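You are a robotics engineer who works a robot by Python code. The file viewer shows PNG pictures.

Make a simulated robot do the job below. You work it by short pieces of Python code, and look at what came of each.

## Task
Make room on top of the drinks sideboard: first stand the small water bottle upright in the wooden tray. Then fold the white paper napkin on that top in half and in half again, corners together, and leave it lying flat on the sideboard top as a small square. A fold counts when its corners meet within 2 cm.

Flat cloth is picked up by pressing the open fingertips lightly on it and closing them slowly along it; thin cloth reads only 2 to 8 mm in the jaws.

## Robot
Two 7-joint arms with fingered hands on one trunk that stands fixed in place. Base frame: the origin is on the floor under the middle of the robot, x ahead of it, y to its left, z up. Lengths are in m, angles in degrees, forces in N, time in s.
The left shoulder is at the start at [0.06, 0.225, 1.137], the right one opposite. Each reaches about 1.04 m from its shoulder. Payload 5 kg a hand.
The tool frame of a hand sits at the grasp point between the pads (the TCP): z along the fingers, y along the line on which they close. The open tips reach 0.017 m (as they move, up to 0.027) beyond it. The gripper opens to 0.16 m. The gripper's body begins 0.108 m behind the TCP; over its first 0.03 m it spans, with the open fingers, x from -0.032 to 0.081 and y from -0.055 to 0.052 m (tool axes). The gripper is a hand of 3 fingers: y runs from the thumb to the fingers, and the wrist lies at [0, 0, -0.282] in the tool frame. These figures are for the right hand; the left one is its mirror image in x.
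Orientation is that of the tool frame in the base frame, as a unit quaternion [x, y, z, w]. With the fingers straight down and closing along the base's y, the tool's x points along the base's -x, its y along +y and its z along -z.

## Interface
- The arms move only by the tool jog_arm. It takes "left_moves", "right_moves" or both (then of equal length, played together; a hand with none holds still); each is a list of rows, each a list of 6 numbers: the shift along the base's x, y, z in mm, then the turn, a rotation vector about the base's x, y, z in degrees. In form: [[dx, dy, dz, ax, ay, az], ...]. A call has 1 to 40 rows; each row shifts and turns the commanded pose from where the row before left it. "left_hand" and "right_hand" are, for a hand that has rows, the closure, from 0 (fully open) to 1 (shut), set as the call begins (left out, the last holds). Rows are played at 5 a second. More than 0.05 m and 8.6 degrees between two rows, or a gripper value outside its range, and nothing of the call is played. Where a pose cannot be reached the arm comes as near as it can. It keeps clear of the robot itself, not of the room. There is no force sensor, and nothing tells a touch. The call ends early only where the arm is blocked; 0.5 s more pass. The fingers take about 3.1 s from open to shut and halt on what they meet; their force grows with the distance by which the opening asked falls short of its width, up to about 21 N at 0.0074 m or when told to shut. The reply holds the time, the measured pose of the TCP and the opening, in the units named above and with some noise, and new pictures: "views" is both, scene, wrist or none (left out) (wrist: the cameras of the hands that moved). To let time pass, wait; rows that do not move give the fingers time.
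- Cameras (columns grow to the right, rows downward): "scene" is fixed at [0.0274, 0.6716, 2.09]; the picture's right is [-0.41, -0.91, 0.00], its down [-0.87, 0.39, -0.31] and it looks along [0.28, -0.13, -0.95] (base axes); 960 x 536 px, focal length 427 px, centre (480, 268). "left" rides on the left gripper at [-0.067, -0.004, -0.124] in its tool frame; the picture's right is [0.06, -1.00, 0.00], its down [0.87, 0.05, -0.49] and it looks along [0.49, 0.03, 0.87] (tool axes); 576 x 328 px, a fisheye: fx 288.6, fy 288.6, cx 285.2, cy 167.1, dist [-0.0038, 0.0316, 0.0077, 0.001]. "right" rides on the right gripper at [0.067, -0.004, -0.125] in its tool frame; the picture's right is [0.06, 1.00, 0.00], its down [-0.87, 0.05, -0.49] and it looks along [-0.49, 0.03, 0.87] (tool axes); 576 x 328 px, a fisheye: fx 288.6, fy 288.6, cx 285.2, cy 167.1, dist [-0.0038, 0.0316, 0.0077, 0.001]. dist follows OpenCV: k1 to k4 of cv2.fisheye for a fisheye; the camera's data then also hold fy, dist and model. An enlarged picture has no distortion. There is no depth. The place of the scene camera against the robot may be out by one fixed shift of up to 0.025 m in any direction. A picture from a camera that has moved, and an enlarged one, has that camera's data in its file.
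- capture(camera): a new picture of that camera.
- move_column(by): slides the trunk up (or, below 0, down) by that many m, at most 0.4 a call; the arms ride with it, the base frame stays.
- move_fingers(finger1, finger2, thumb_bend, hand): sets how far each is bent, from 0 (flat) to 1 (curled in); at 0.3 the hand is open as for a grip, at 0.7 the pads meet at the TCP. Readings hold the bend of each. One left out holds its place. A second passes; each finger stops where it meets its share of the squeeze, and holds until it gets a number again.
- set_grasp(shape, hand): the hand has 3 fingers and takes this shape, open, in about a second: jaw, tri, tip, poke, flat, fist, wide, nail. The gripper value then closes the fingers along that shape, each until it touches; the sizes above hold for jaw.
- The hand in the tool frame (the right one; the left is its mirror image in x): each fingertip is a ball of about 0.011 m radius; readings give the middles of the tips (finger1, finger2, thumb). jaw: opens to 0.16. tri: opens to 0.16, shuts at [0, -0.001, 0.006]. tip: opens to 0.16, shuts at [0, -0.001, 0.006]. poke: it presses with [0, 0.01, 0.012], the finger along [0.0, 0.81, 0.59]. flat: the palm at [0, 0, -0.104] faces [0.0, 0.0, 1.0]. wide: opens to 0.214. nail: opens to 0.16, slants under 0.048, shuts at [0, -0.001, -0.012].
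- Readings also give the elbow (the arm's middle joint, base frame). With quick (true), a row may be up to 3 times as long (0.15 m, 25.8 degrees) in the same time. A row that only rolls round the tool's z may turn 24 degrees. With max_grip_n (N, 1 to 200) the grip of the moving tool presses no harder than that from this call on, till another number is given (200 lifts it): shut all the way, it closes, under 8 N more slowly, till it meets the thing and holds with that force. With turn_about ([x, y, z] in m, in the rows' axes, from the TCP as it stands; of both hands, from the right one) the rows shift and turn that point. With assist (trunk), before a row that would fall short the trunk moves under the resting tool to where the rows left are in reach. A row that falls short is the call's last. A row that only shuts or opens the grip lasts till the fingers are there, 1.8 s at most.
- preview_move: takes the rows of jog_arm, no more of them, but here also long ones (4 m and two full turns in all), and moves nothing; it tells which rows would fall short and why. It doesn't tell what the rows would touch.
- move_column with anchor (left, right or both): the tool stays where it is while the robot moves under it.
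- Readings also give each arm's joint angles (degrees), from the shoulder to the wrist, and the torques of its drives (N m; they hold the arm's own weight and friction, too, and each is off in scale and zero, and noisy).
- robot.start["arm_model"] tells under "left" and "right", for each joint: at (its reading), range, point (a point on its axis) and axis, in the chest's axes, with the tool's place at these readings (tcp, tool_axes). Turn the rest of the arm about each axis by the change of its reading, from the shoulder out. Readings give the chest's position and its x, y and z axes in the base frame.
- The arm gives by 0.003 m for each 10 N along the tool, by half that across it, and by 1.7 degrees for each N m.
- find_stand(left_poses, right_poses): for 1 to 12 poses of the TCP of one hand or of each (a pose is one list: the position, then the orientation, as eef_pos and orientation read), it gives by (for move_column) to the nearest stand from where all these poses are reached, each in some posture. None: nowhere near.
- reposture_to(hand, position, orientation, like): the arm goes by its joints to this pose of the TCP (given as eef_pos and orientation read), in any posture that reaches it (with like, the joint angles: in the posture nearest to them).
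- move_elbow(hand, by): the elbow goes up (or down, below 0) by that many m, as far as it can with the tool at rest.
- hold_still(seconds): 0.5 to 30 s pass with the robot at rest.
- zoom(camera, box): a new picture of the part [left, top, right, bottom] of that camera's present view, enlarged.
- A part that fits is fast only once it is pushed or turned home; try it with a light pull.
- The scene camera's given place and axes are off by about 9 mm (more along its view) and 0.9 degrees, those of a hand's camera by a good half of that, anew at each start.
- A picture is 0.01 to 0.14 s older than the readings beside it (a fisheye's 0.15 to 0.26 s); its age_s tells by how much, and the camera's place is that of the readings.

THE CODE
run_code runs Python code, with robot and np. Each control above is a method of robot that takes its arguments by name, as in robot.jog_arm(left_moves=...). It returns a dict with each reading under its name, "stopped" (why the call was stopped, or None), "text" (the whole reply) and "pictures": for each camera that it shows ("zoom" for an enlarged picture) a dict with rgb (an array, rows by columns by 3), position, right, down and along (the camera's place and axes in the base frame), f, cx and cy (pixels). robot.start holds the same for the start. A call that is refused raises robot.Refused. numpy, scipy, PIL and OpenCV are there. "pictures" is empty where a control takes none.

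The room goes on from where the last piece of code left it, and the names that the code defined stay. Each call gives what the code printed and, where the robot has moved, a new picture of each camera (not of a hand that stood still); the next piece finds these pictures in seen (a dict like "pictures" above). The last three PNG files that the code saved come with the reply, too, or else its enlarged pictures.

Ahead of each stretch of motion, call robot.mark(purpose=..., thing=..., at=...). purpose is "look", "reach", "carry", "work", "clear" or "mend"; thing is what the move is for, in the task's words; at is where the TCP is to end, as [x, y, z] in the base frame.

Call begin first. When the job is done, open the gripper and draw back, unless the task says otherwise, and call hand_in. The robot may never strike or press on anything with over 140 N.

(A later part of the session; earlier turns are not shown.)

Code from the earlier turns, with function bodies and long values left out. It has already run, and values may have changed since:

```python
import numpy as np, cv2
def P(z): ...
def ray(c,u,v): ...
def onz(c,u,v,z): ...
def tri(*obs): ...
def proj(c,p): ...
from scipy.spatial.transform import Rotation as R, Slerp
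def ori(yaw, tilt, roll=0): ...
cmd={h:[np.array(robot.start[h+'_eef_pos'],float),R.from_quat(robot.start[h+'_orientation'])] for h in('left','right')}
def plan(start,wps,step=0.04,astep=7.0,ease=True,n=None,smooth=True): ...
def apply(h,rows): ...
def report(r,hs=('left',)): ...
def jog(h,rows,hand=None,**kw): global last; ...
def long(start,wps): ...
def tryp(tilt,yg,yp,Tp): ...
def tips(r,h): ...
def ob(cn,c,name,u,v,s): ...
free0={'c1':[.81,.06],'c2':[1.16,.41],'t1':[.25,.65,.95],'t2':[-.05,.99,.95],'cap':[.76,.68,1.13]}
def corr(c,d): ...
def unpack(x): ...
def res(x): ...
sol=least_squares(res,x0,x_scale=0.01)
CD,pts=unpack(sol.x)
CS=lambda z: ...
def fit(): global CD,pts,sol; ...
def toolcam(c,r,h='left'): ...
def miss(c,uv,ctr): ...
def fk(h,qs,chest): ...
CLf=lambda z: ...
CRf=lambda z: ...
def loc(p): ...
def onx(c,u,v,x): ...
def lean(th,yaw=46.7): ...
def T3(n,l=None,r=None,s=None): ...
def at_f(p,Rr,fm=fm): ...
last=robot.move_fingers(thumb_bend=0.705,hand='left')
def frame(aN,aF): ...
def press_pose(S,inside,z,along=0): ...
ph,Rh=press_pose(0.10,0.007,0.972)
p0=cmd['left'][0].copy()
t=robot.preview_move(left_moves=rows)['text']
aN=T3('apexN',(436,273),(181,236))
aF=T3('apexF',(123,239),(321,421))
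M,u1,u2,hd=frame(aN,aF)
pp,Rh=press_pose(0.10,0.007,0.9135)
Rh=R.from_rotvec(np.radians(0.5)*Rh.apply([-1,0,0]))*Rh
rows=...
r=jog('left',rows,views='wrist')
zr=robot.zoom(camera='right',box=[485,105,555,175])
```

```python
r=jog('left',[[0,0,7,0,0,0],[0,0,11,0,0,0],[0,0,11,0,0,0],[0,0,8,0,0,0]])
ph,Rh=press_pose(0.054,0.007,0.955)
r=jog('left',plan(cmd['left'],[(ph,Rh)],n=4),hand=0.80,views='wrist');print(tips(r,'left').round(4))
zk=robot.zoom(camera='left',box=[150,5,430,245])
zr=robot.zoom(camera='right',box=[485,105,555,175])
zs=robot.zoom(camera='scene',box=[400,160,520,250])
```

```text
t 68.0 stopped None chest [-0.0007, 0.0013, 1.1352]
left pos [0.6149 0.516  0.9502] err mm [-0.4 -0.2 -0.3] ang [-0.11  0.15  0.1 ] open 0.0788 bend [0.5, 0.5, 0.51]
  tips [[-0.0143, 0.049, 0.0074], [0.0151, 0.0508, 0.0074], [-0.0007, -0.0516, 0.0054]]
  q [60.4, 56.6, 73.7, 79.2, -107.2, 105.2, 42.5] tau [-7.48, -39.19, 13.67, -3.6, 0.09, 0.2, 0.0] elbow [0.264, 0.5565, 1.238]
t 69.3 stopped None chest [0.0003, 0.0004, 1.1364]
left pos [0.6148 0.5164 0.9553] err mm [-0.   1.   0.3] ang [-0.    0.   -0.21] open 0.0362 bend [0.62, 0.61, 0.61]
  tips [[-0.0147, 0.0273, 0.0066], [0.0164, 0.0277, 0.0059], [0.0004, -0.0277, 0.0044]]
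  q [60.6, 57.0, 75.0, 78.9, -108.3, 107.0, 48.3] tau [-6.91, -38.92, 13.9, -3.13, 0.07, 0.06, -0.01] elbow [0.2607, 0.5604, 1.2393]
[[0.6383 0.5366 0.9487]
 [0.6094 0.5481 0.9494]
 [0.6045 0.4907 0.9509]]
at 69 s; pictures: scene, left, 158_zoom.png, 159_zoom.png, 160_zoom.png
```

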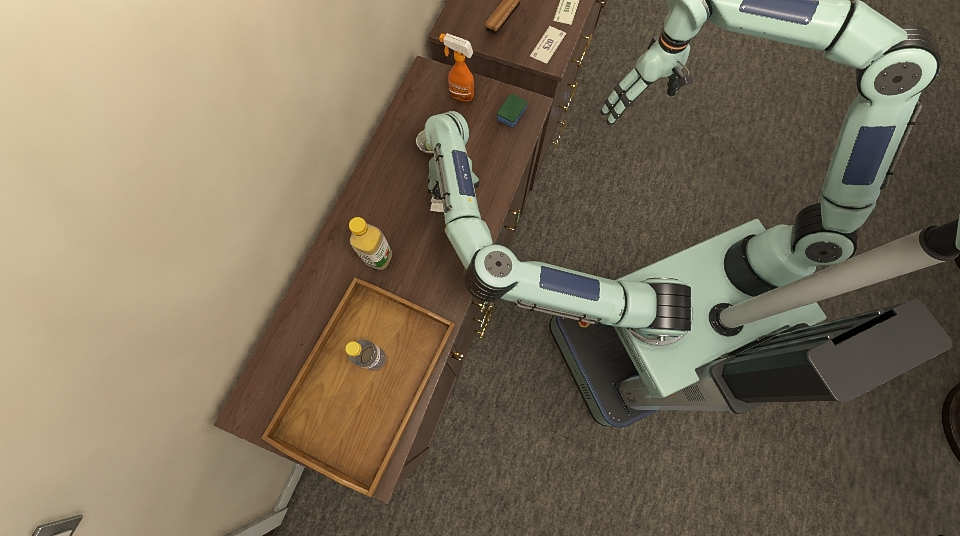

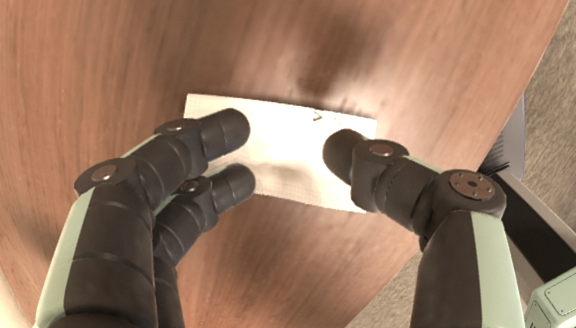

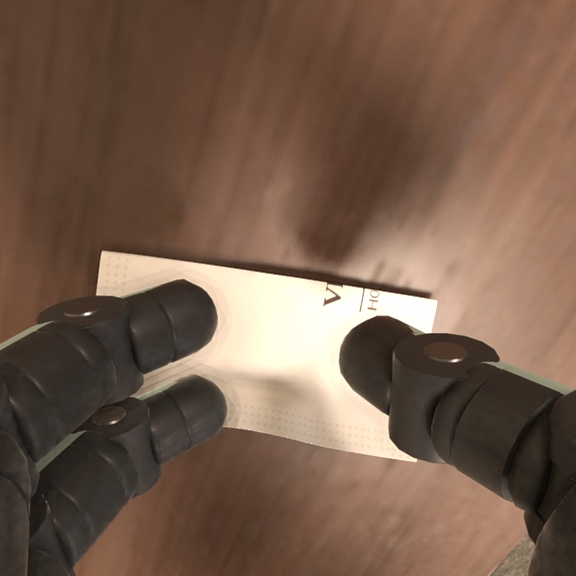

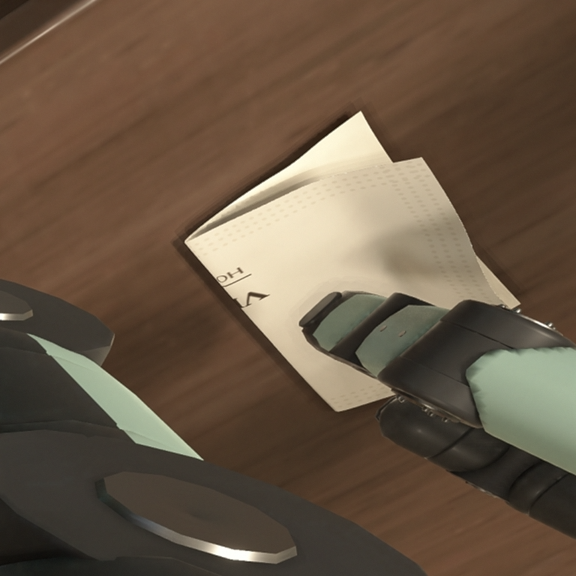

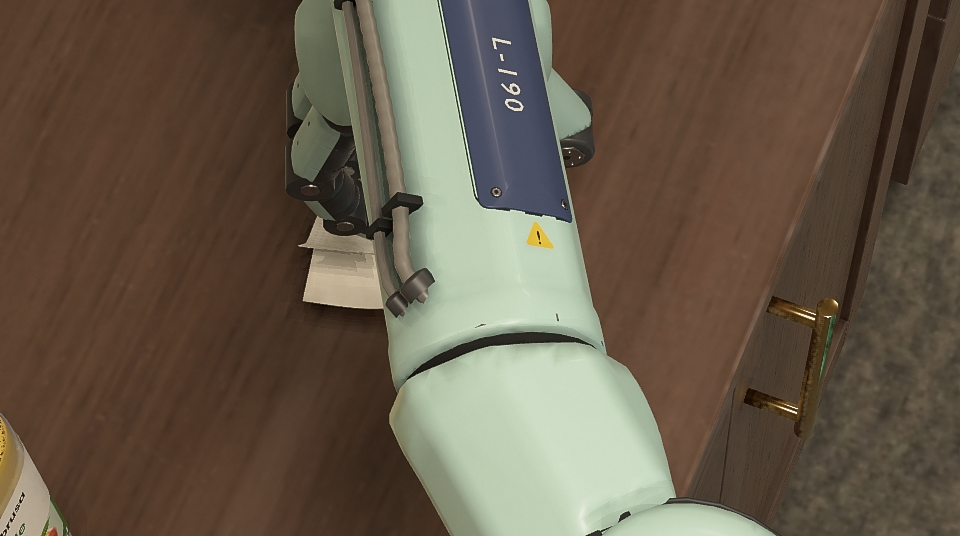

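```python
pm=np.array(last['left_eef_pos'])
T3('C',(416,462),(421,157));aN=T3('apexN',(437,300),(185,241));aF=T3('apexF',(101,250),(336,412));print('B',loc(onz(CRf(zr),361,110,0.899)).round(1))
aN[2]=aF[2]=0.9
M,u1,u2,hd=frame(aN,aF);print(M,hd)
pp,Rh=press_pose(0.054,0.006,0.9095)
robot.mark(purpose='work',thing='white paper napkin',at=[float(x) for x in pp])
Rh=R.from_rotvec(np.radians(1.5)*Rh.apply([-1,0,0]))*Rh
rows=plan(cmd['left'],[(pp+[0,0,0.030],Rh),(pp+[0,0,0.014],Rh)],step=0.012)+[[0,0,-5,0,0,0],[0,0,-5,0,0,0],[0,0,-4,0,0,0]]+[[0]*6]*15
r=jog('left',rows,views='wrist');print(tips(r,'left').round(4))
zk=robot.zoom(camera='left',box=[130,5,450,245])
zr=robot.zoom(camera='right',box=[485,105,555,175])
```

```text
C [0.5494 0.4889 0.9351] [-64.8  28.8  35.1] [0.0033, 0.0033]
apexN [0.592  0.4595 0.9016] [-57.1 -22.3   1.6] [0.0029, 0.0029]
apexF [0.6613 0.5673 0.8963] [68.9  0.9 -3.7] [0.0036, 0.0036]
B [-63.6  37.8  -1. ]
[0.62665 0.5134  0.9    ] 57.26477372789239
t 74.0 stopped None chest [-0.0011, -0.0008, 1.1357]
left pos [0.6151 0.518  0.9188] err mm [ 0.5 -1.3  9.3] ang [-0.79  0.11 -0.04] open 0.032 bend [0.62, 0.62, 0.62]
  tips [[-0.0155, 0.0263, 0.006], [0.0154, 0.0264, 0.006], [-0.0006, -0.0279, 0.0047]]
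  q [61.3, 59.7, 73.5, 80.0, -109.5, 103.1, 54.4] tau [-5.57, -25.87, 7.13, -0.19, 0.06, -0.5, 0.12] elbow [0.2644, 0.5634, 1.2158]
[[0.6377 0.5386 0.9132]
 [0.6083 0.5478 0.9131]
 [0.6074 0.4912 0.9138]]
at 74 s; pictures: scene, left, 163_zoom.png, 164_zoom.png
```

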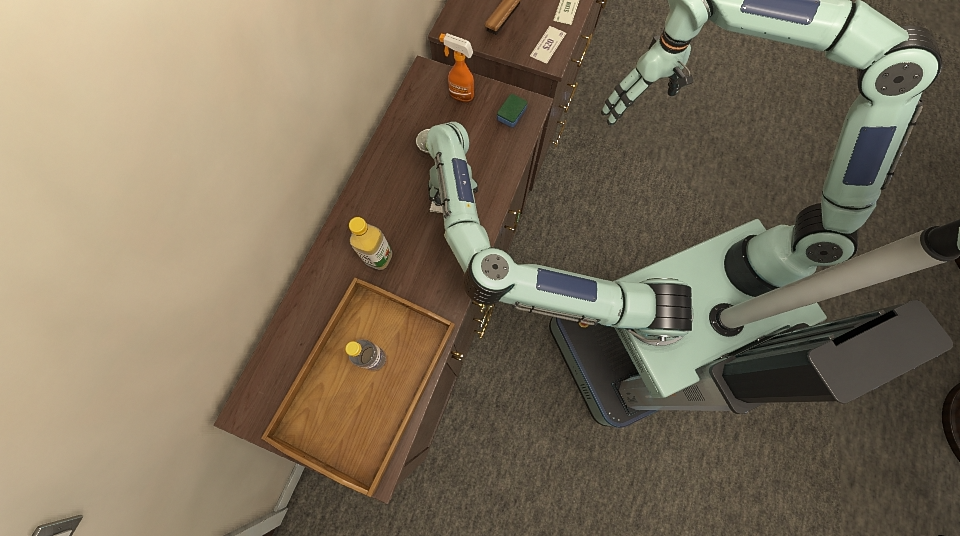

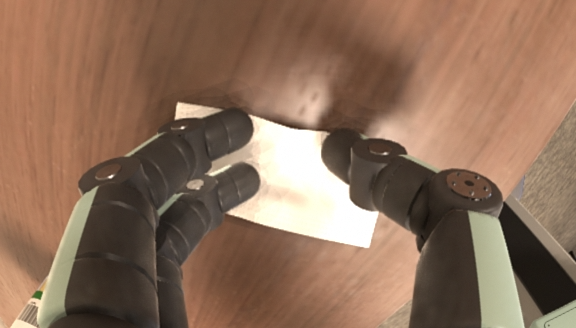

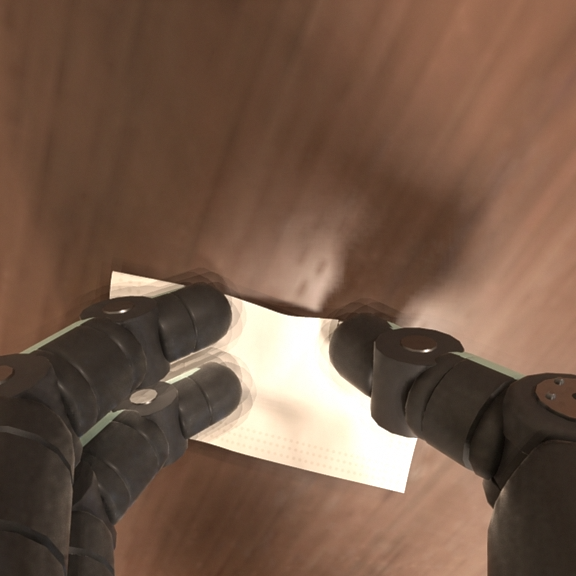

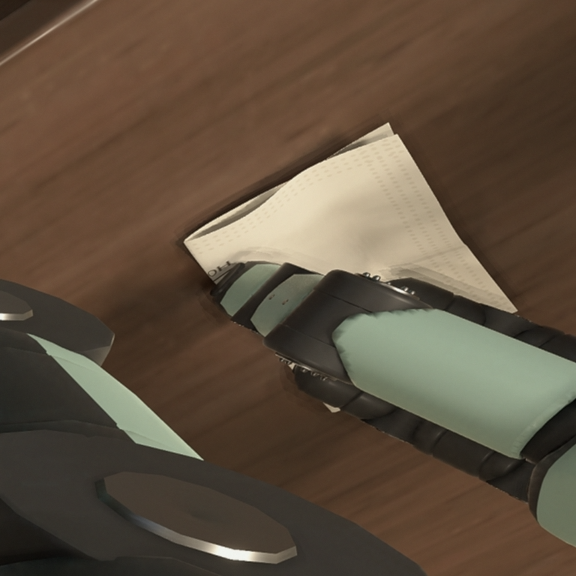

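```python
robot.mark(purpose='reach',thing='white paper napkin',at=[0.606,0.527,0.912])
r=jog('left',[[0,0,9,0,0,0],[0,0,12,0,0,0],[0,0,12,0,0,0],[0,0,10,0,0,0]])
ph=M+0.022*u2+[0,0,0.060];Rh=ori(hd-90,0)
r=jog('left',plan(cmd['left'],[(ph,Rh)],n=4),hand=0.64,views='wrist');print(tips(r,'left').round(4))
zk=robot.zoom(camera='left',box=[150,5,430,245])
zr=robot.zoom(camera='right',box=[485,105,555,175])
zs=robot.zoom(camera='scene',box=[400,160,520,250])
```

```text
t 75.3 stopped None chest [0.0003, 0.0008, 1.1353]
left pos [0.6146 0.5187 0.9538] err mm [ 0.  -0.6  1.3] ang [-0.24 -0.08 -0.04] open 0.0329 bend [0.62, 0.62, 0.62]
  tips [[-0.0152, 0.0266, 0.0058], [0.0151, 0.0272, 0.0062], [-0.0006, -0.0279, 0.0047]]
  q [60.6, 56.7, 74.4, 79.4, -108.6, 105.8, 53.0] tau [-7.18, -38.56, 13.56, -3.33, 0.09, 0.17, -0.02] elbow [0.2608, 0.5584, 1.2385]
t 76.3 stopped None chest [0.0002, -0.0003, 1.1369]
left pos [0.6083 0.5272 0.9604] err mm [0.2 1.9 0.4] ang [-0.17 -0.19 -0.01] open 0.0574 bend [0.56, 0.56, 0.56]
  tips [[-0.0145, 0.0388, 0.0062], [0.0151, 0.0395, 0.0063], [0.0001, -0.0407, 0.005]]
  q [61.5, 55.7, 74.1, 78.4, -106.2, 105.9, 35.2] tau [-6.75, -38.77, 13.42, -3.6, 0.09, 0.2, 0.07] elbow [0.2577, 0.5589, 1.2448]
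[[0.6415 0.552  0.9542]
 [0.617  0.5686 0.954 ]
 [0.5862 0.493  0.9554]]
at 76 s; pictures: scene, left, 168_zoom.png, 169_zoom.png, 170_zoom.png
```

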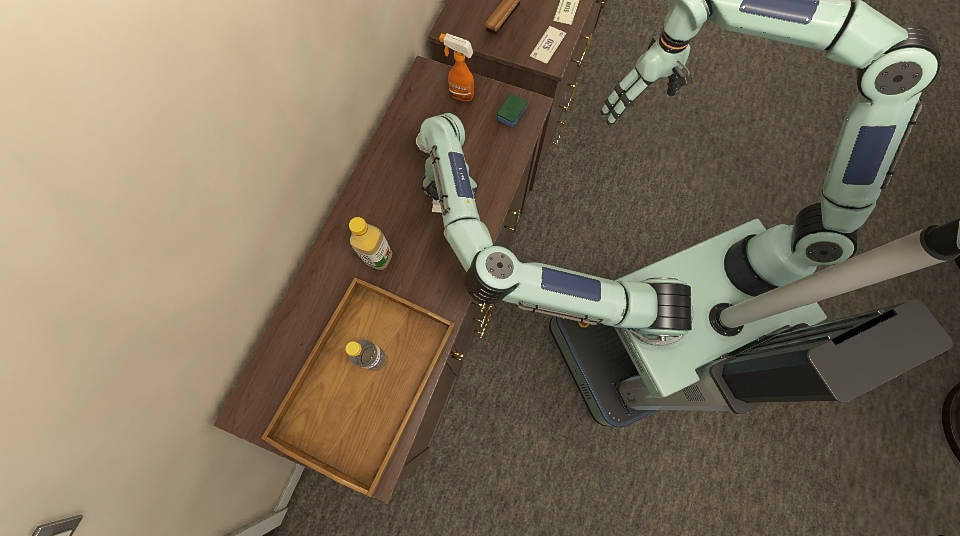

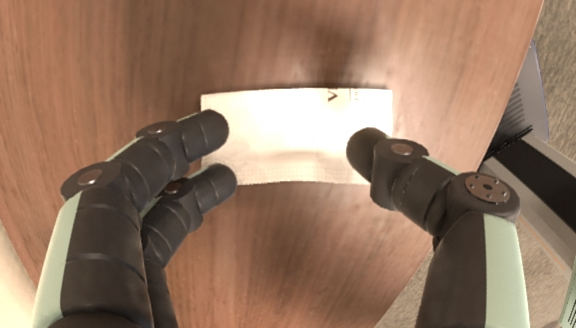

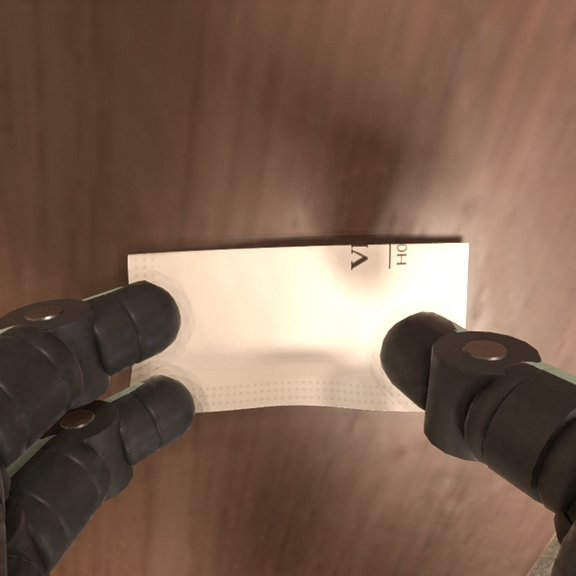

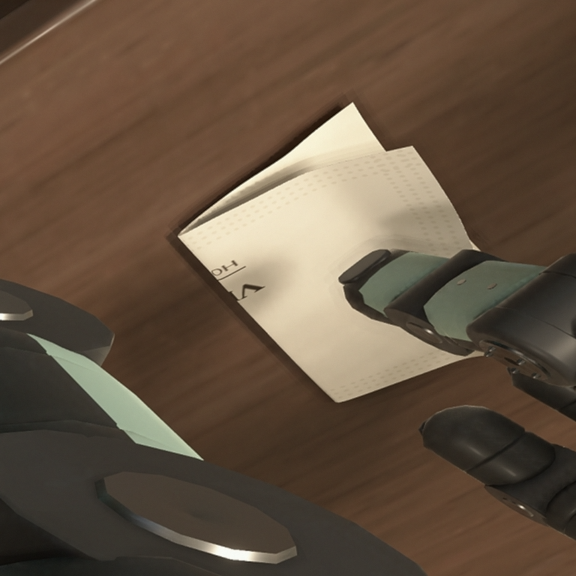

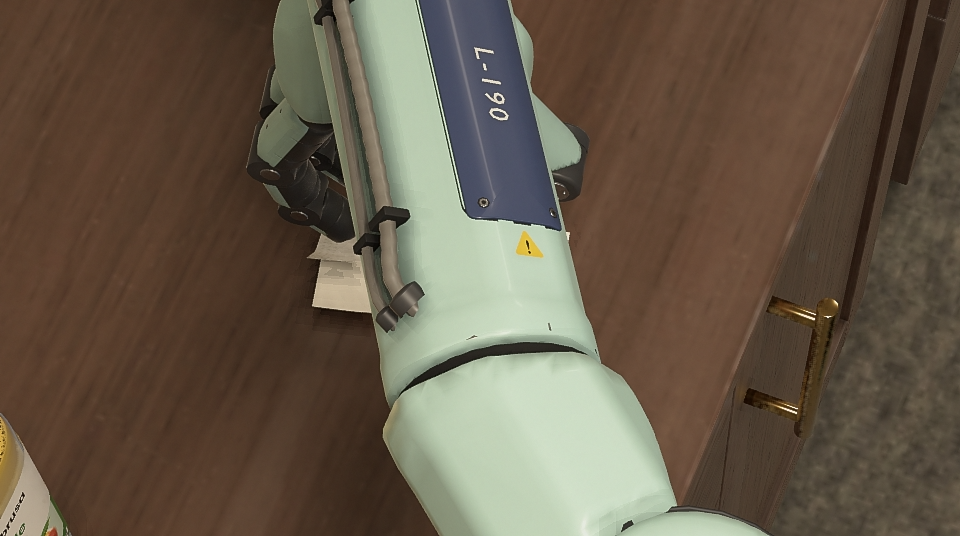

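```python
pm=np.array(last['left_eef_pos'])
aN=T3('apexN',(469,242),(177,235),(570,232));aF=T3('apexF',(128,254),(337,403))
zr2=robot.zoom(camera='right',box=[502,112,544,146])
zl2=robot.zoom(camera='left',box=[190,70,410,200])
```

```text
apexN [0.5895 0.4546 0.9045] [-65.8 -36.    4.5] [0.0047, 0.0042, 0.0021]
apexF [0.6571 0.5606 0.8986] [ 57.8 -12.7  -1.4] [0.0021, 0.0021]
at 76 s; pictures: 172_zoom.png, 173_zoom.png
```

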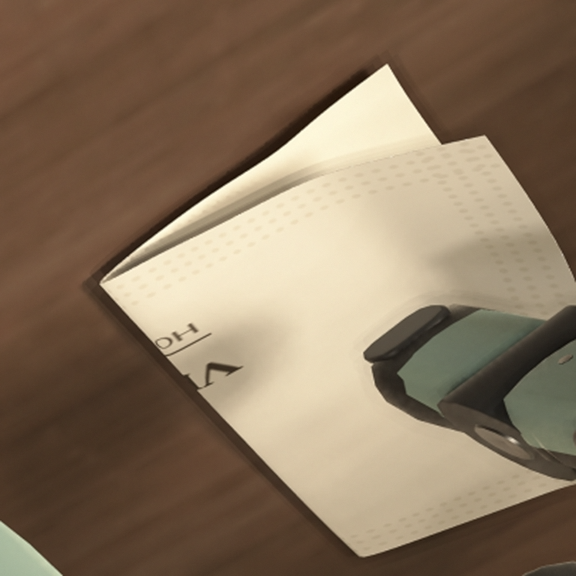

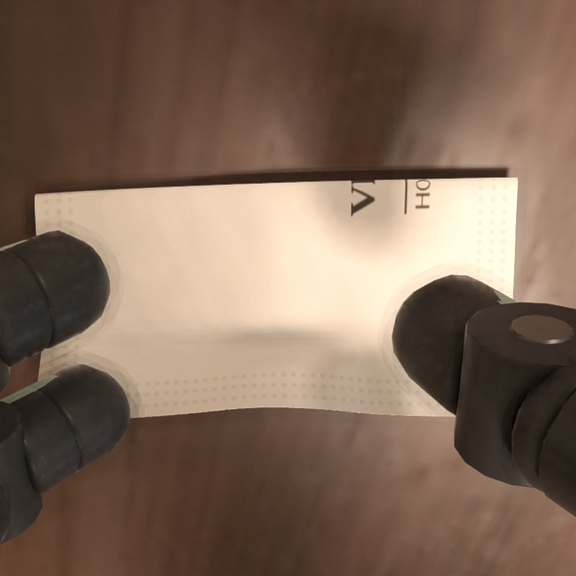

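```python
ob('L',P(zl2),'n1',518,177,1.5);ob('R',P(zr2),'n1',99,282,2);ob('S',P(zs),'n1',570,232,1.5)
ob('L',P(zl2),'n2',35,193,1.5);ob('R',P(zr2),'n2',362,557,2)
free0.update({'n1':[.59,.455,.902],'n2':[.657,.56,.902]})
tp=tips(last,'left')
TAN=[(P(zl2),(109,287),tp[0]),(P(zl2),(131,403),tp[1]),(P(zl2),(393,337),tp[2]),(P(zl2),(62,231),tp[0]),(P(zl2),(92,365),tp[1]),(P(zl2),(459,275),tp[2])]
res_old=res
def res(x):
    o=list(res_old(x));D,pts=unpack(x)
    for c,uv,ctr in TAN: o.append((np.linalg.norm(miss(corr(c,D['L']),uv,ctr))-11)/1.0)
    o.append((x[18]-0.8995)/0.0012)
    return np.array(o)
fit();print(res(sol.x)[-7:].round(1))
aN=pts['n1'];aF=pts['n2'];M,u1,u2,hd=frame(aN*[1,1,0]+[0,0,.9],aF*[1,1,0]+[0,0,.9]);print(M,hd,np.linalg.norm(aF-aN))
def prof(c,uvs,p0,n,u):
    out=[]
    for uv in uvs:
        o,d=ray(c,*uv);p=o+d*((p0-o)@n)/(d@n);out.append([(p-p0)@u*1000,(p[2]-0.9)*1000])
    return np.round(out,1)
print('top',prof(CRf(zr2),[(99,282),(160,252),(230,218),(300,183),(350,165),(420,148),(485,135)],aN,u1,u2).tolist())
print('bot',prof(CRf(zr2),[(99,282),(150,239),(210,196),(270,157),(330,110),(387,64)],aN,u1,u2).tolist())
```

```text
49.780844243203035 [0.8996 0.6336 0.5067 0.0485 0.1247] [0.0009 0.0005 0.0005 0.0024 0.0005]
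S [-5.2 13.8  7.5] [ 0.46 -0.61 -0.48]
L [-2.7  0.9  3.2] [0.2  0.15 0.02]
R [ 5.8 -0.4  0.4] [-0.21 -0.58  0.32]
f1 [0.6236 0.6914 1.1257]
f2 [0.6093 0.6804 1.1014]
f3 [0.2743 0.4579 1.1327]
f4 [0.2441 0.4577 1.1334]
A [0.7217 0.511  0.9006]
D [0.6293 0.5948 0.9006]
C [0.5455 0.5024 0.9006]
B [0.6379 0.4186 0.9006]
c1 [0.8335 0.0691 0.8996]
c2 [1.1854 0.4196 0.8996]
t1 [0.2558 0.6698 0.9447]
t2 [-0.0522  1.007   0.9444]
cap [0.7791 0.6971 1.1169]
c3 [0.2622 1.3394 0.8996]
t3 [0.1762 1.2129 0.9422]
t4 [0.4867 0.8725 0.9307]
fl3 [0.1758 1.1992 0.9078]
fl4 [0.474  0.8747 0.8929]
n1 [0.5886 0.4588 0.9055]
n2 [0.6565 0.5628 0.9031]
[-1.5 -0.3  1.5  0.7  0.1  1.4  0.1]
[0.62255471 0.51079405 0.9       ] 56.819752964557054 0.1242081235962325
top [[-1.0, 5.2], [9.4, 9.2], [20.9, 13.7], [32.1, 17.9], [38.5, 22.2], [45.6, 29.7], [51.4, 36.9]]
bot [[-1.0, 5.2], [11.3, 4.5], [23.9, 5.5], [35.4, 7.3], [48.1, 7.4], [60.2, 7.1]]
at 76 s; pictures: none, as the robot has not moved
```

```python
YAW2=hd-90
Rh=lean(0.7,YAW2)
pp=M+0.025*u2+0.0008*u1;pp[2]=0.9128
robot.mark(purpose='reach',thing='white paper napkin',at=[float(x) for x in pp])
rows=plan(cmd['left'],[(pp+[0,0,0.044],Rh)],n=3,ease=False)+[[0,0,d,0,0,0] for d in(-5,-8,-8,-7,-6,-4,-3,-3)]+[[0]*6]
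r=jog('left',rows,hand=0.444,views='wrist');print(tips(r,'left').round(4))
zk=robot.zoom(camera='left',box=[130,45,450,285])
zr=robot.zoom(camera='right',box=[485,105,555,175])
```

```text
t 78.7 stopped None chest [-0.0007, 0.0002, 1.1372]
left pos [0.603  0.5269 0.9179] err mm [0.9 1.8 5.1] ang [-0.1  -0.    0.08] open 0.0877 bend [0.48, 0.48, 0.48]
  tips [[-0.0152, 0.0547, 0.0065], [0.0154, 0.0552, 0.0059], [-0.0003, -0.0566, 0.0047]]
  q [63.5, 58.7, 73.6, 82.1, -108.1, 101.7, 39.0] tau [-5.87, -29.67, 9.08, -1.38, 0.3, -0.15, -0.05] elbow [0.2504, 0.5718, 1.2216]
[[0.6456 0.5645 0.912 ]
 [0.6203 0.5816 0.9126]
 [0.5724 0.4794 0.9126]]
at 79 s; pictures: scene, left, 175_zoom.png, 176_zoom.png
```

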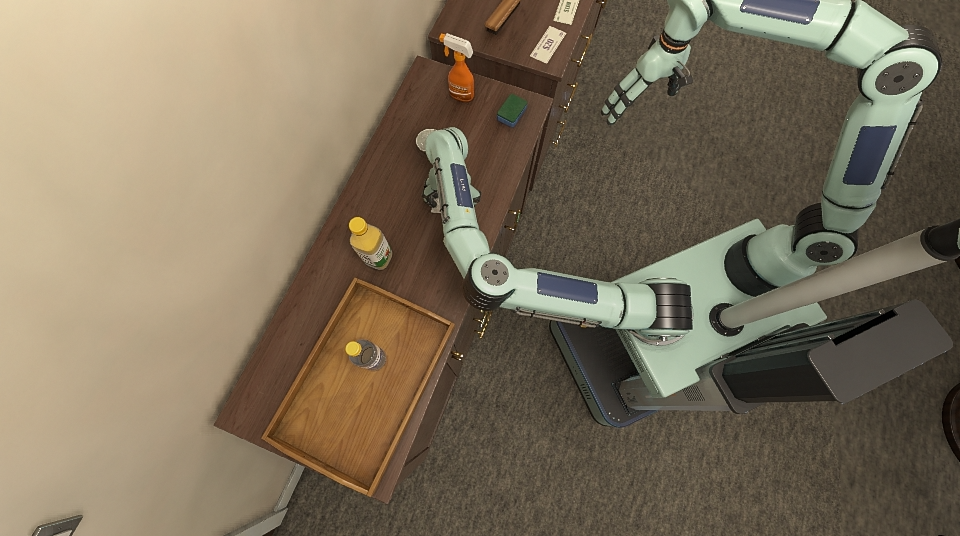

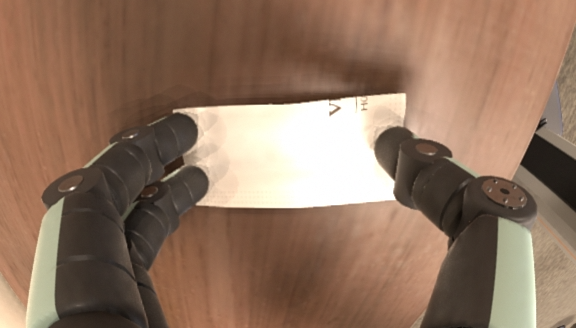

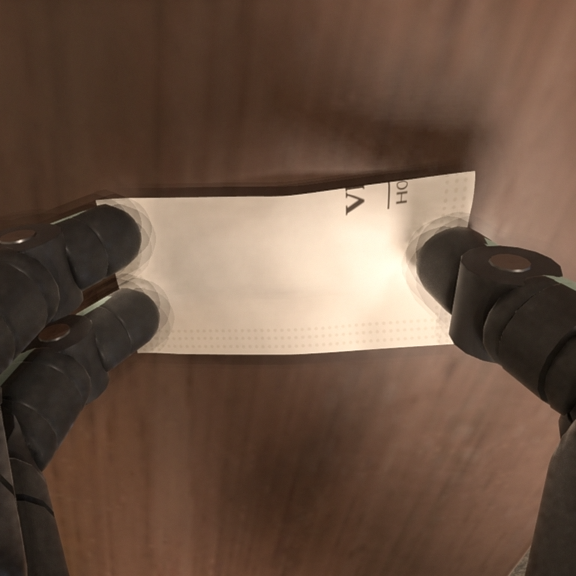

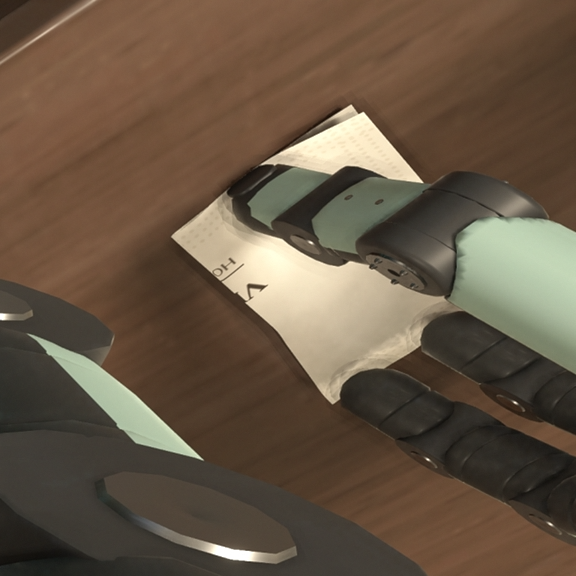

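```python
def locu(p,o=None):
    o=np.array(last['left_eef_pos']) if o is None else o
    return (np.array([(p-o)@u1,(p-o)@u2,p[2]-0.9])*1000).round(1)
print([locu(onz(CLf(zk),*uv,0.903)) for uv in((97,199),(475,171),(117,280),(450,335))],[locu(t) for t in tips(last,'left')])
robot.mark(purpose='work',thing='white paper napkin',at=[float(x) for x in cmd['left'][0]])
r=jog('left',[[0,0,0.3,0,0,0]]*3+[[0]*6]*3,hand=0.59,views='wrist');print([locu(t) for t in tips(last,'left')])
zk=robot.zoom(camera='left',box=[130,45,450,285])
zr=robot.zoom(camera='right',box=[485,105,565,185])
```

```text
[array([ 59.5, -24.2,   3. ]), array([-60.2, -26.3,   3. ]), array([60.1,  5.2,  3. ]), array([-60.6,  35.3,   3. ])] [array([ 54.8, -15.1,  12. ]), array([55.2, 15.5, 12.6]), array([-56.5,  -0.4,  12.6])]
t 80.4 stopped None chest [-0.0006, 0.0003, 1.1371]
left pos [0.6026 0.525  0.9183] err mm [ 0.5 -0.1  4.6] ang [-0.17 -0.22  0.08] open 0.0362 bend [0.62, 0.62, 0.62]
  tips [[-0.0149, 0.0265, 0.0053], [0.0152, 0.0264, 0.0047], [0.0002, -0.0266, 0.0027]]
  q [63.5, 58.7, 73.6, 82.4, -108.1, 101.5, 39.3] tau [-5.87, -32.82, 10.52, -1.66, 0.4, 0.48, -0.03] elbow [0.2504, 0.5718, 1.2216]
[array([ 26.6, -14.9,  13.4]), array([26.4, 15.2, 13.8]), array([-26.6,   0.2,  15.3])]
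at 80 s; pictures: scene, left, 179_zoom.png, 180_zoom.png
```

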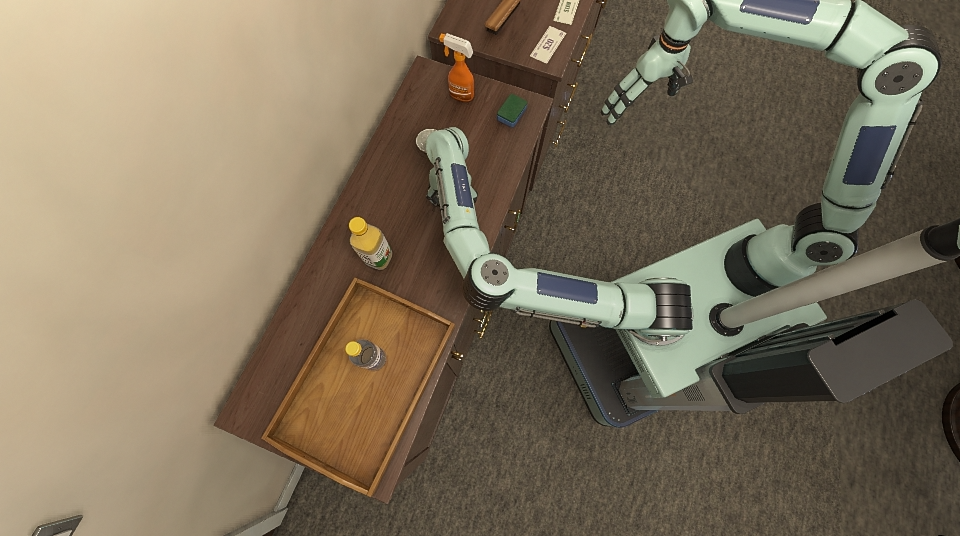

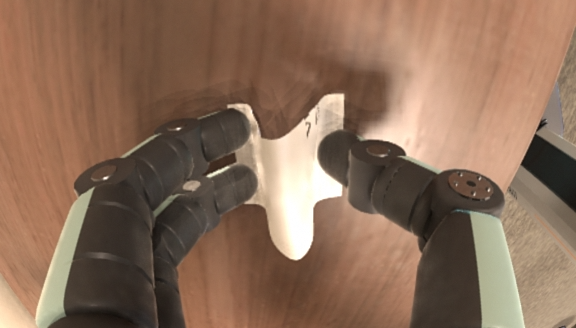

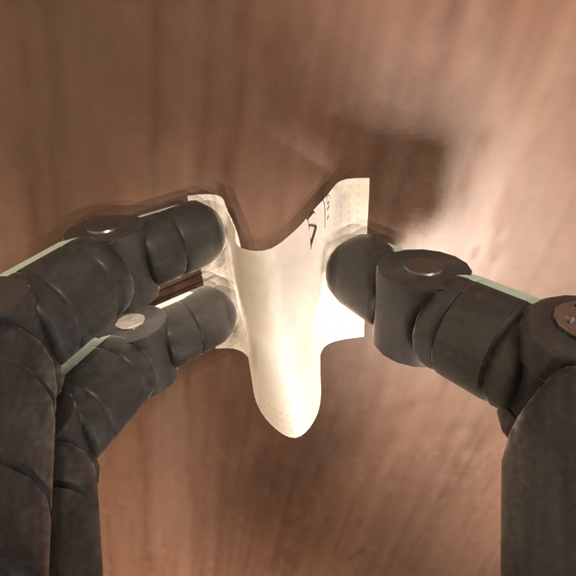

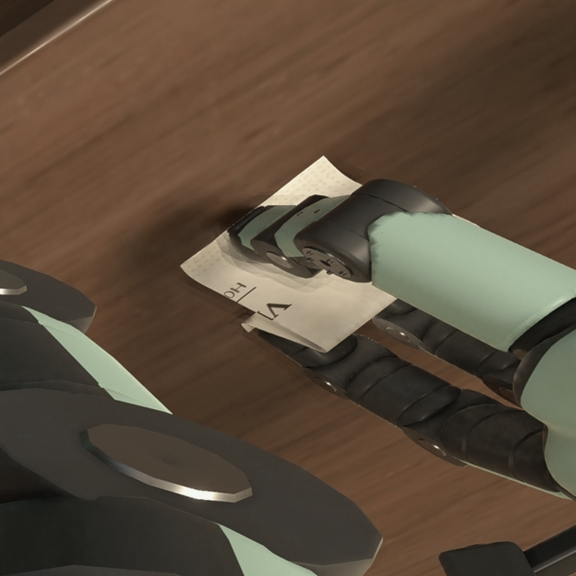

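```python
robot.mark(purpose='work',thing='white paper napkin',at=[float(x) for x in cmd['left'][0]+[0,0,0.018]])
r=jog('left',[[0,0,d,0,0,0] for d in (4,5,5,4,0)],views='wrist');print([locu(t) for t in tips(last,'left')])
zk=robot.zoom(camera='left',box=[130,45,450,285])
zr=robot.zoom(camera='right',box=[485,105,565,185])
zs=robot.zoom(camera='scene',box=[400,160,520,250])
```

```text
t 81.5 stopped None chest [-0.0003, 0.0, 1.1362]
left pos [0.6012 0.5259 0.9314] err mm [-0.9  0.8 -0.3] ang [-0.21  0.03  0.19] open 0.0349 bend [0.62, 0.62, 0.61]
  tips [[-0.0144, 0.0276, 0.0061], [0.0157, 0.0271, 0.0068], [-0.0002, -0.0297, 0.0036]]
  q [63.4, 57.9, 74.5, 81.8, -108.2, 103.3, 38.2] tau [-6.57, -37.93, 14.01, -2.83, 0.09, 0.16, -0.01] elbow [0.2476, 0.5713, 1.2292]
[array([ 27.7, -14.3,  25.6]), array([27.1, 15.8, 24.8]), array([-29.7,  -0.3,  27.5])]
at 82 s; pictures: scene, left, 183_zoom.png, 184_zoom.png, 185_zoom.png
```

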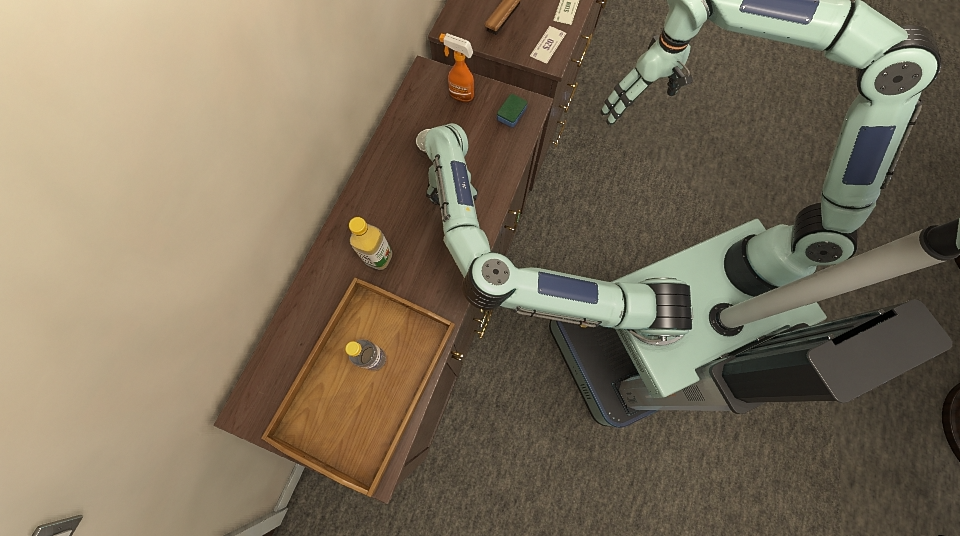

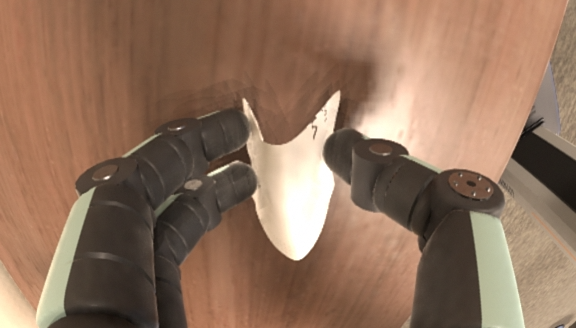

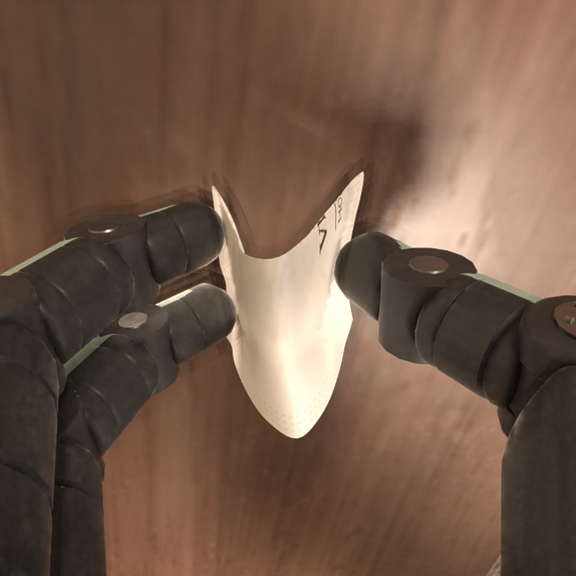

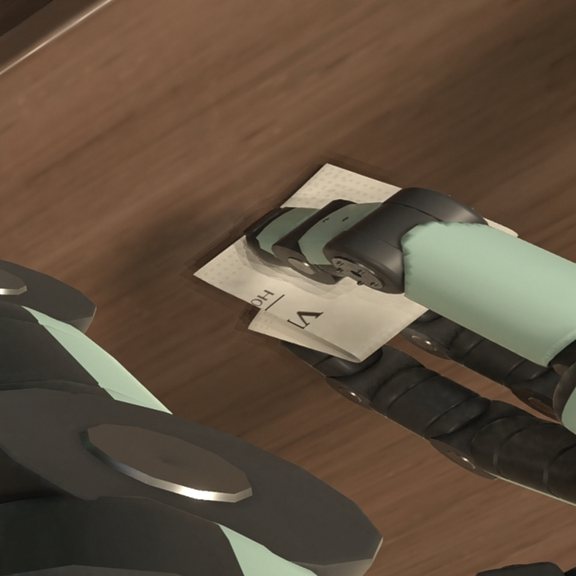

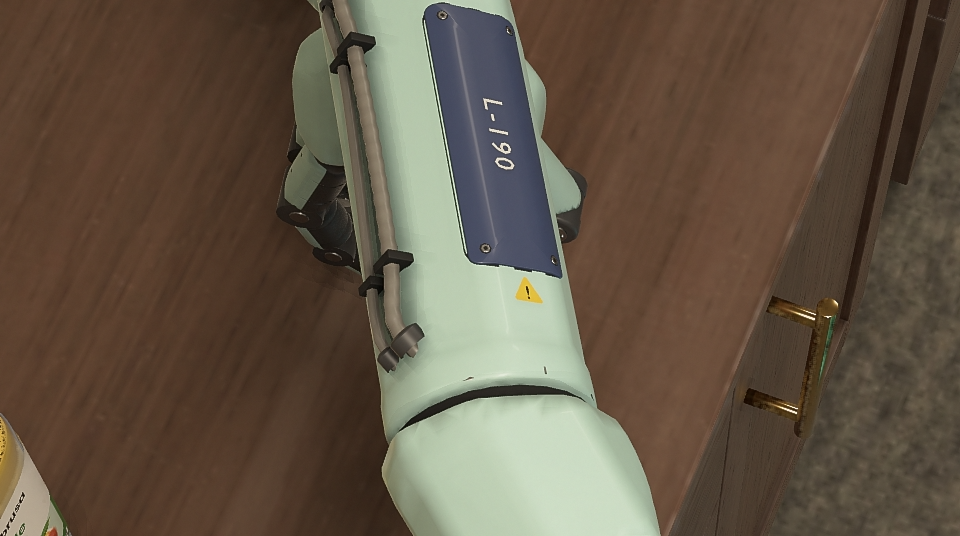

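```python
def T3(n,l=None,r=None,s=None):
    o=[]
    if l:o.append((CLf(zk),*l))
    if r:o.append((CRf(zr),*r))
    if s:o.append((CS(zs),*s))
    p,e=tri(*o);print(n,p,locu(p),e);return p
T3('foot T crease',(362,171),(193,273));T3('foot T open',(352,319),(327,163));T3('foot F crease',(212,184),(248,328));T3('apex crease',(265,259),(360,361));T3('apex open',(294,438),(516,234))
zl2=robot.zoom(camera='left',box=[215,75,375,275])
```

```text
foot T crease [0.6113 0.4873 0.9071] [-26.8 -29.6   7.1] [0.0002, 0.0002]
foot T open [0.5608 0.5217 0.9022] [-25.6  31.5   2.2] [0.0002, 0.0002]
foot F crease [0.6373 0.5307 0.9045] [ 23.8 -27.6   4.5] [0.0, 0.0]
apex crease [0.6248 0.5151 0.9629] [  3.9 -25.7  62.9] [0.0004, 0.0004]
apex open [0.5706 0.5455 0.9586] [-0.3 36.3 58.6] [0.0003, 0.0003]
at 82 s; pictures: 187_zoom.png
```

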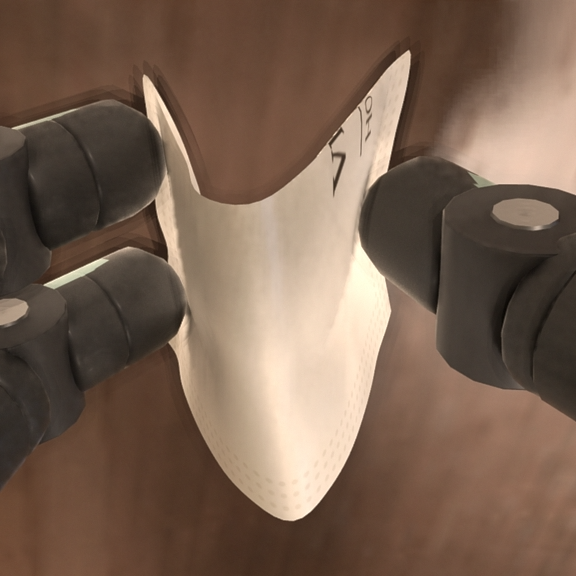

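```python
robot.mark(purpose='reach',thing='white paper napkin',at=[float(x) for x in cmd['left'][0]+[0,0,0.008]])
r=jog('left',[[0,0,d,0,0,0] for d in (-2,0,0,3,4,3)],hand=0.56,views='wrist');print([locu(t) for t in tips(last,'left')])
zk=robot.zoom(camera='left',box=[130,45,450,285])
zr=robot.zoom(camera='right',box=[485,105,565,185])
```

```text
t 83.0 stopped None chest [-0.0002, 0.0002, 1.1362]
left pos [0.6029 0.5271 0.9399] err mm [0.8 2.  0.2] ang [-0.1   0.   -0.06] open 0.0697 bend [0.52, 0.52, 0.53]
  tips [[-0.0148, 0.0464, 0.0066], [0.0145, 0.0457, 0.0059], [0.0011, -0.0473, 0.0047]]
  q [63.2, 57.0, 74.5, 81.6, -107.4, 103.7, 37.7] tau [-6.91, -37.89, 13.81, -3.44, 0.1, 0.17, 0.0] elbow [0.2448, 0.5664, 1.2323]
[array([ 46.5, -14.9,  33.8]), array([45.8, 14.4, 34.5]), array([-47.2,   1.1,  34.7])]
at 83 s; pictures: scene, left, 189_zoom.png, 190_zoom.png
```

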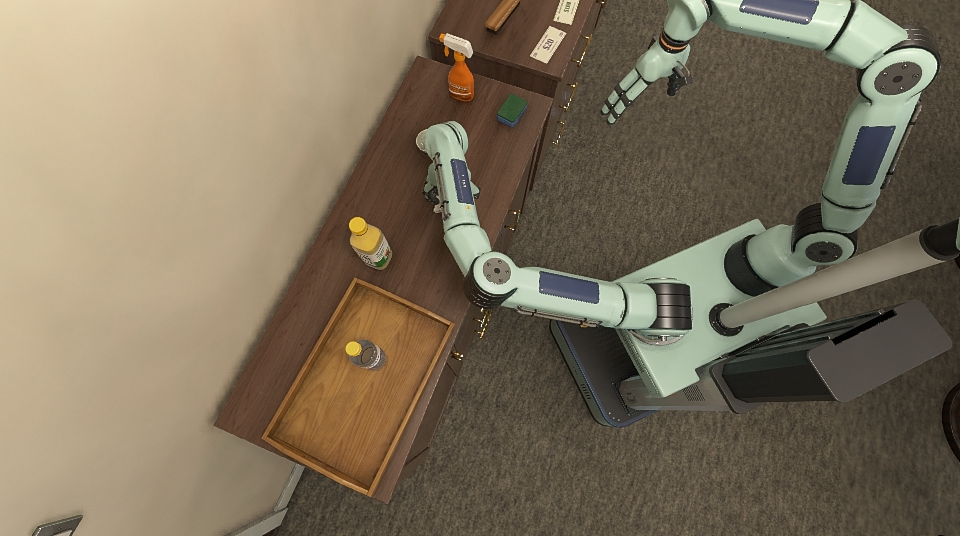

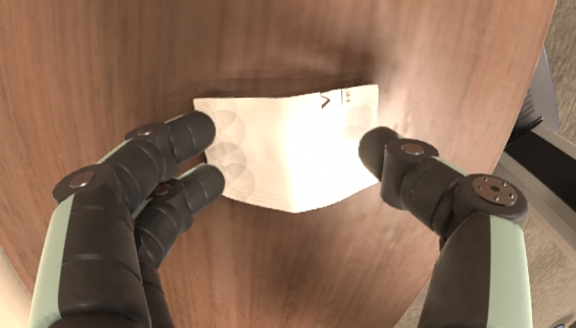

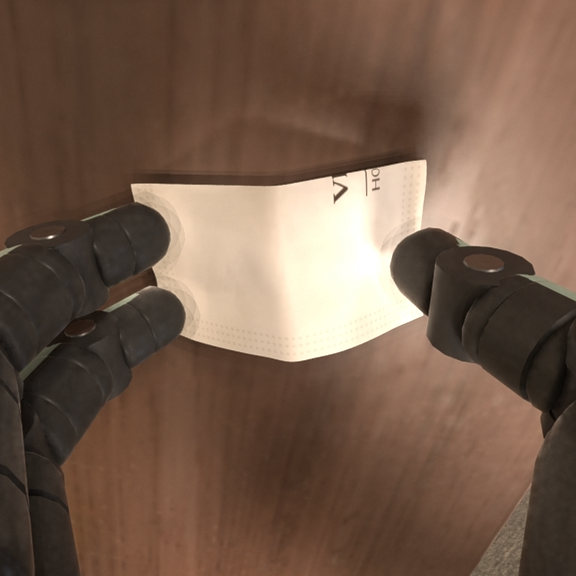

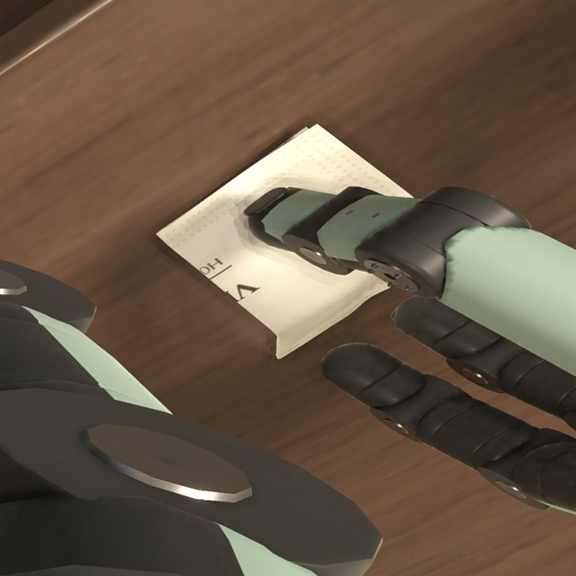

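```python
fT=T3('foot T crease',(426,159),(155,233));fF=T3('foot F crease',(131,183),(278,360));ac=T3('apex crease',(275,186),(276,335))
print('apex open',[locu(onz(CLf(zk),293,362,z)) for z in (0.92,0.925,0.93)])
print('foot T open',locu(onz(CRf(zr),317,124,0.903)))
zs=robot.zoom(camera='scene',box=[400,160,520,250])
zr2=robot.zoom(camera='right',box=[502,112,552,162])
```

```text
foot T crease [0.5957 0.4676 0.8999] [-53.7 -26.5  -0.1] [0.0001, 0.0001]
foot F crease [0.6541 0.5602 0.9001] [ 55.7 -24.7   0.1] [0.0007, 0.0007]
apex crease [0.6278 0.5119 0.9321] [  0.9 -29.2  32.1] [0.0006, 0.0006]
apex open [array([-1.6, 48. , 20. ]), array([-1.7, 44.1, 25. ]), array([-1.7, 40.1, 30. ])]
foot T open [-49.4  37.4   3. ]
at 83 s; pictures: 192_zoom.png, 193_zoom.png
```

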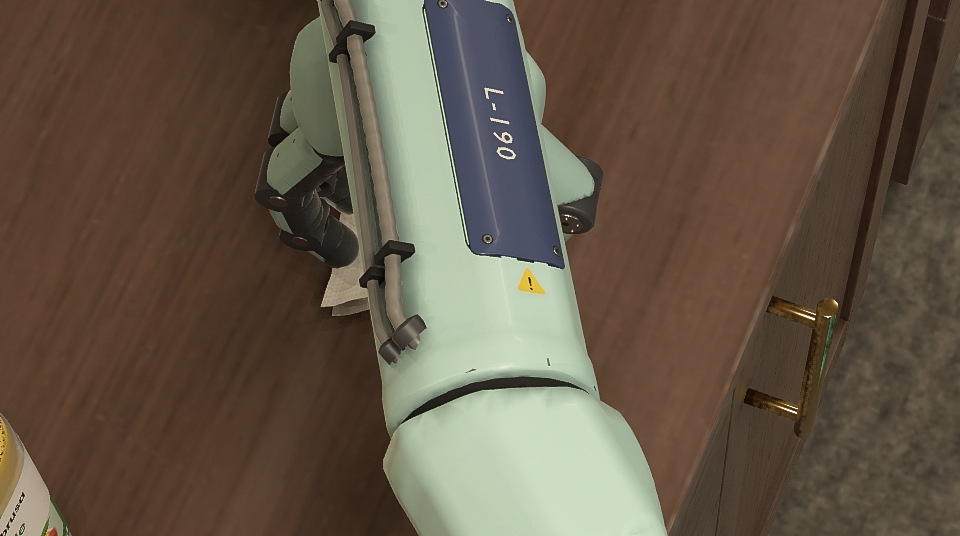

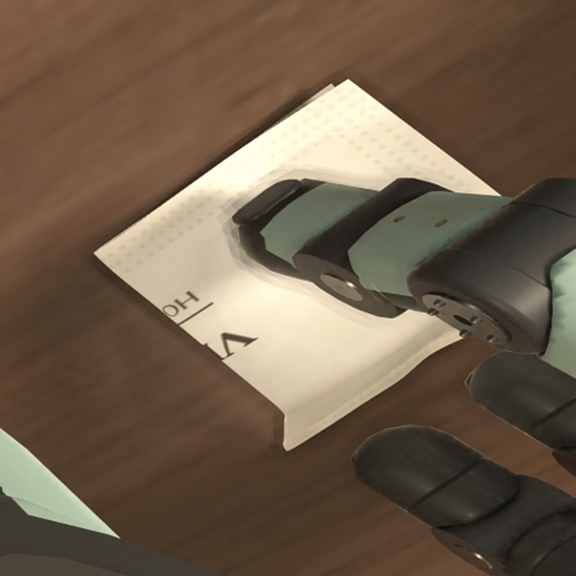

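```python
pp=cmd['left'][0]+0.003*u1+0.003*u2;pp[2]=0.9245
YAW2+=1.3;hd+=1.3
u1=np.array([np.cos(np.radians(hd)),np.sin(np.radians(hd)),0]);u2=np.array([-u1[1],u1[0],0])
Rh=lean(1.0,YAW2)
robot.mark(purpose='reach',thing='white paper napkin',at=[float(x) for x in pp])
r=jog('left',long(cmd['left'],[(pp+[0,0,z],Rh) for z in (0.013,0.009,0.005,0.002,0)]),hand=0.635)
robot.mark(purpose='work',thing='white paper napkin',at=[float(x) for x in pp+[0,0,0.014]])
r=jog('left',[[0,0,d,0,0,0] for d in (2,3,2)],hand=0.785,views='wrist');print([locu(t) for t in tips(last,'left')])
zk=robot.zoom(camera='left',box=[130,45,450,285])
zr=robot.zoom(camera='right',box=[485,105,565,185])
```

```text
t 84.2 stopped None chest [-0.0002, 0.0002, 1.1362]
left pos [0.6018 0.5308 0.9253] err mm [0.6 1.5 0.8] ang [-0.25  0.12  0.19] open 0.0571 bend [0.56, 0.56, 0.56]
  tips [[-0.0149, 0.0392, 0.0057], [0.0152, 0.0389, 0.0068], [0.0003, -0.0419, 0.0052]]
  q [63.8, 58.0, 73.9, 82.1, -107.9, 102.2, 39.9] tau [-6.32, -37.89, 13.9, -2.54, -0.02, -0.02, 0.07] elbow [0.2468, 0.5707, 1.2262]
t 85.3 stopped None chest [-0.0002, 0.0001, 1.1362]
left pos [0.6011 0.5296 0.932 ] err mm [-0.1  0.3  0.5] ang [-0.25  0.12  0.19] open 0.0274 bend [0.66, 0.66, 0.65]
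  tips [[-0.0148, 0.0201, 0.0045], [0.0149, 0.021, 0.0044], [0.0002, -0.0173, 0.0011]]
  q [63.5, 57.2, 73.9, 81.9, -107.4, 102.6, 39.5] tau [-6.67, -37.61, 13.82, -3.01, -0.02, 0.07, 0.05] elbow [0.2452, 0.5711, 1.2307]
[array([ 20.2, -14.7,  27.8]), array([21. , 15. , 27.9]), array([-17.3,   0.1,  30.7])]
at 85 s; pictures: scene, left, 196_zoom.png, 197_zoom.png
```

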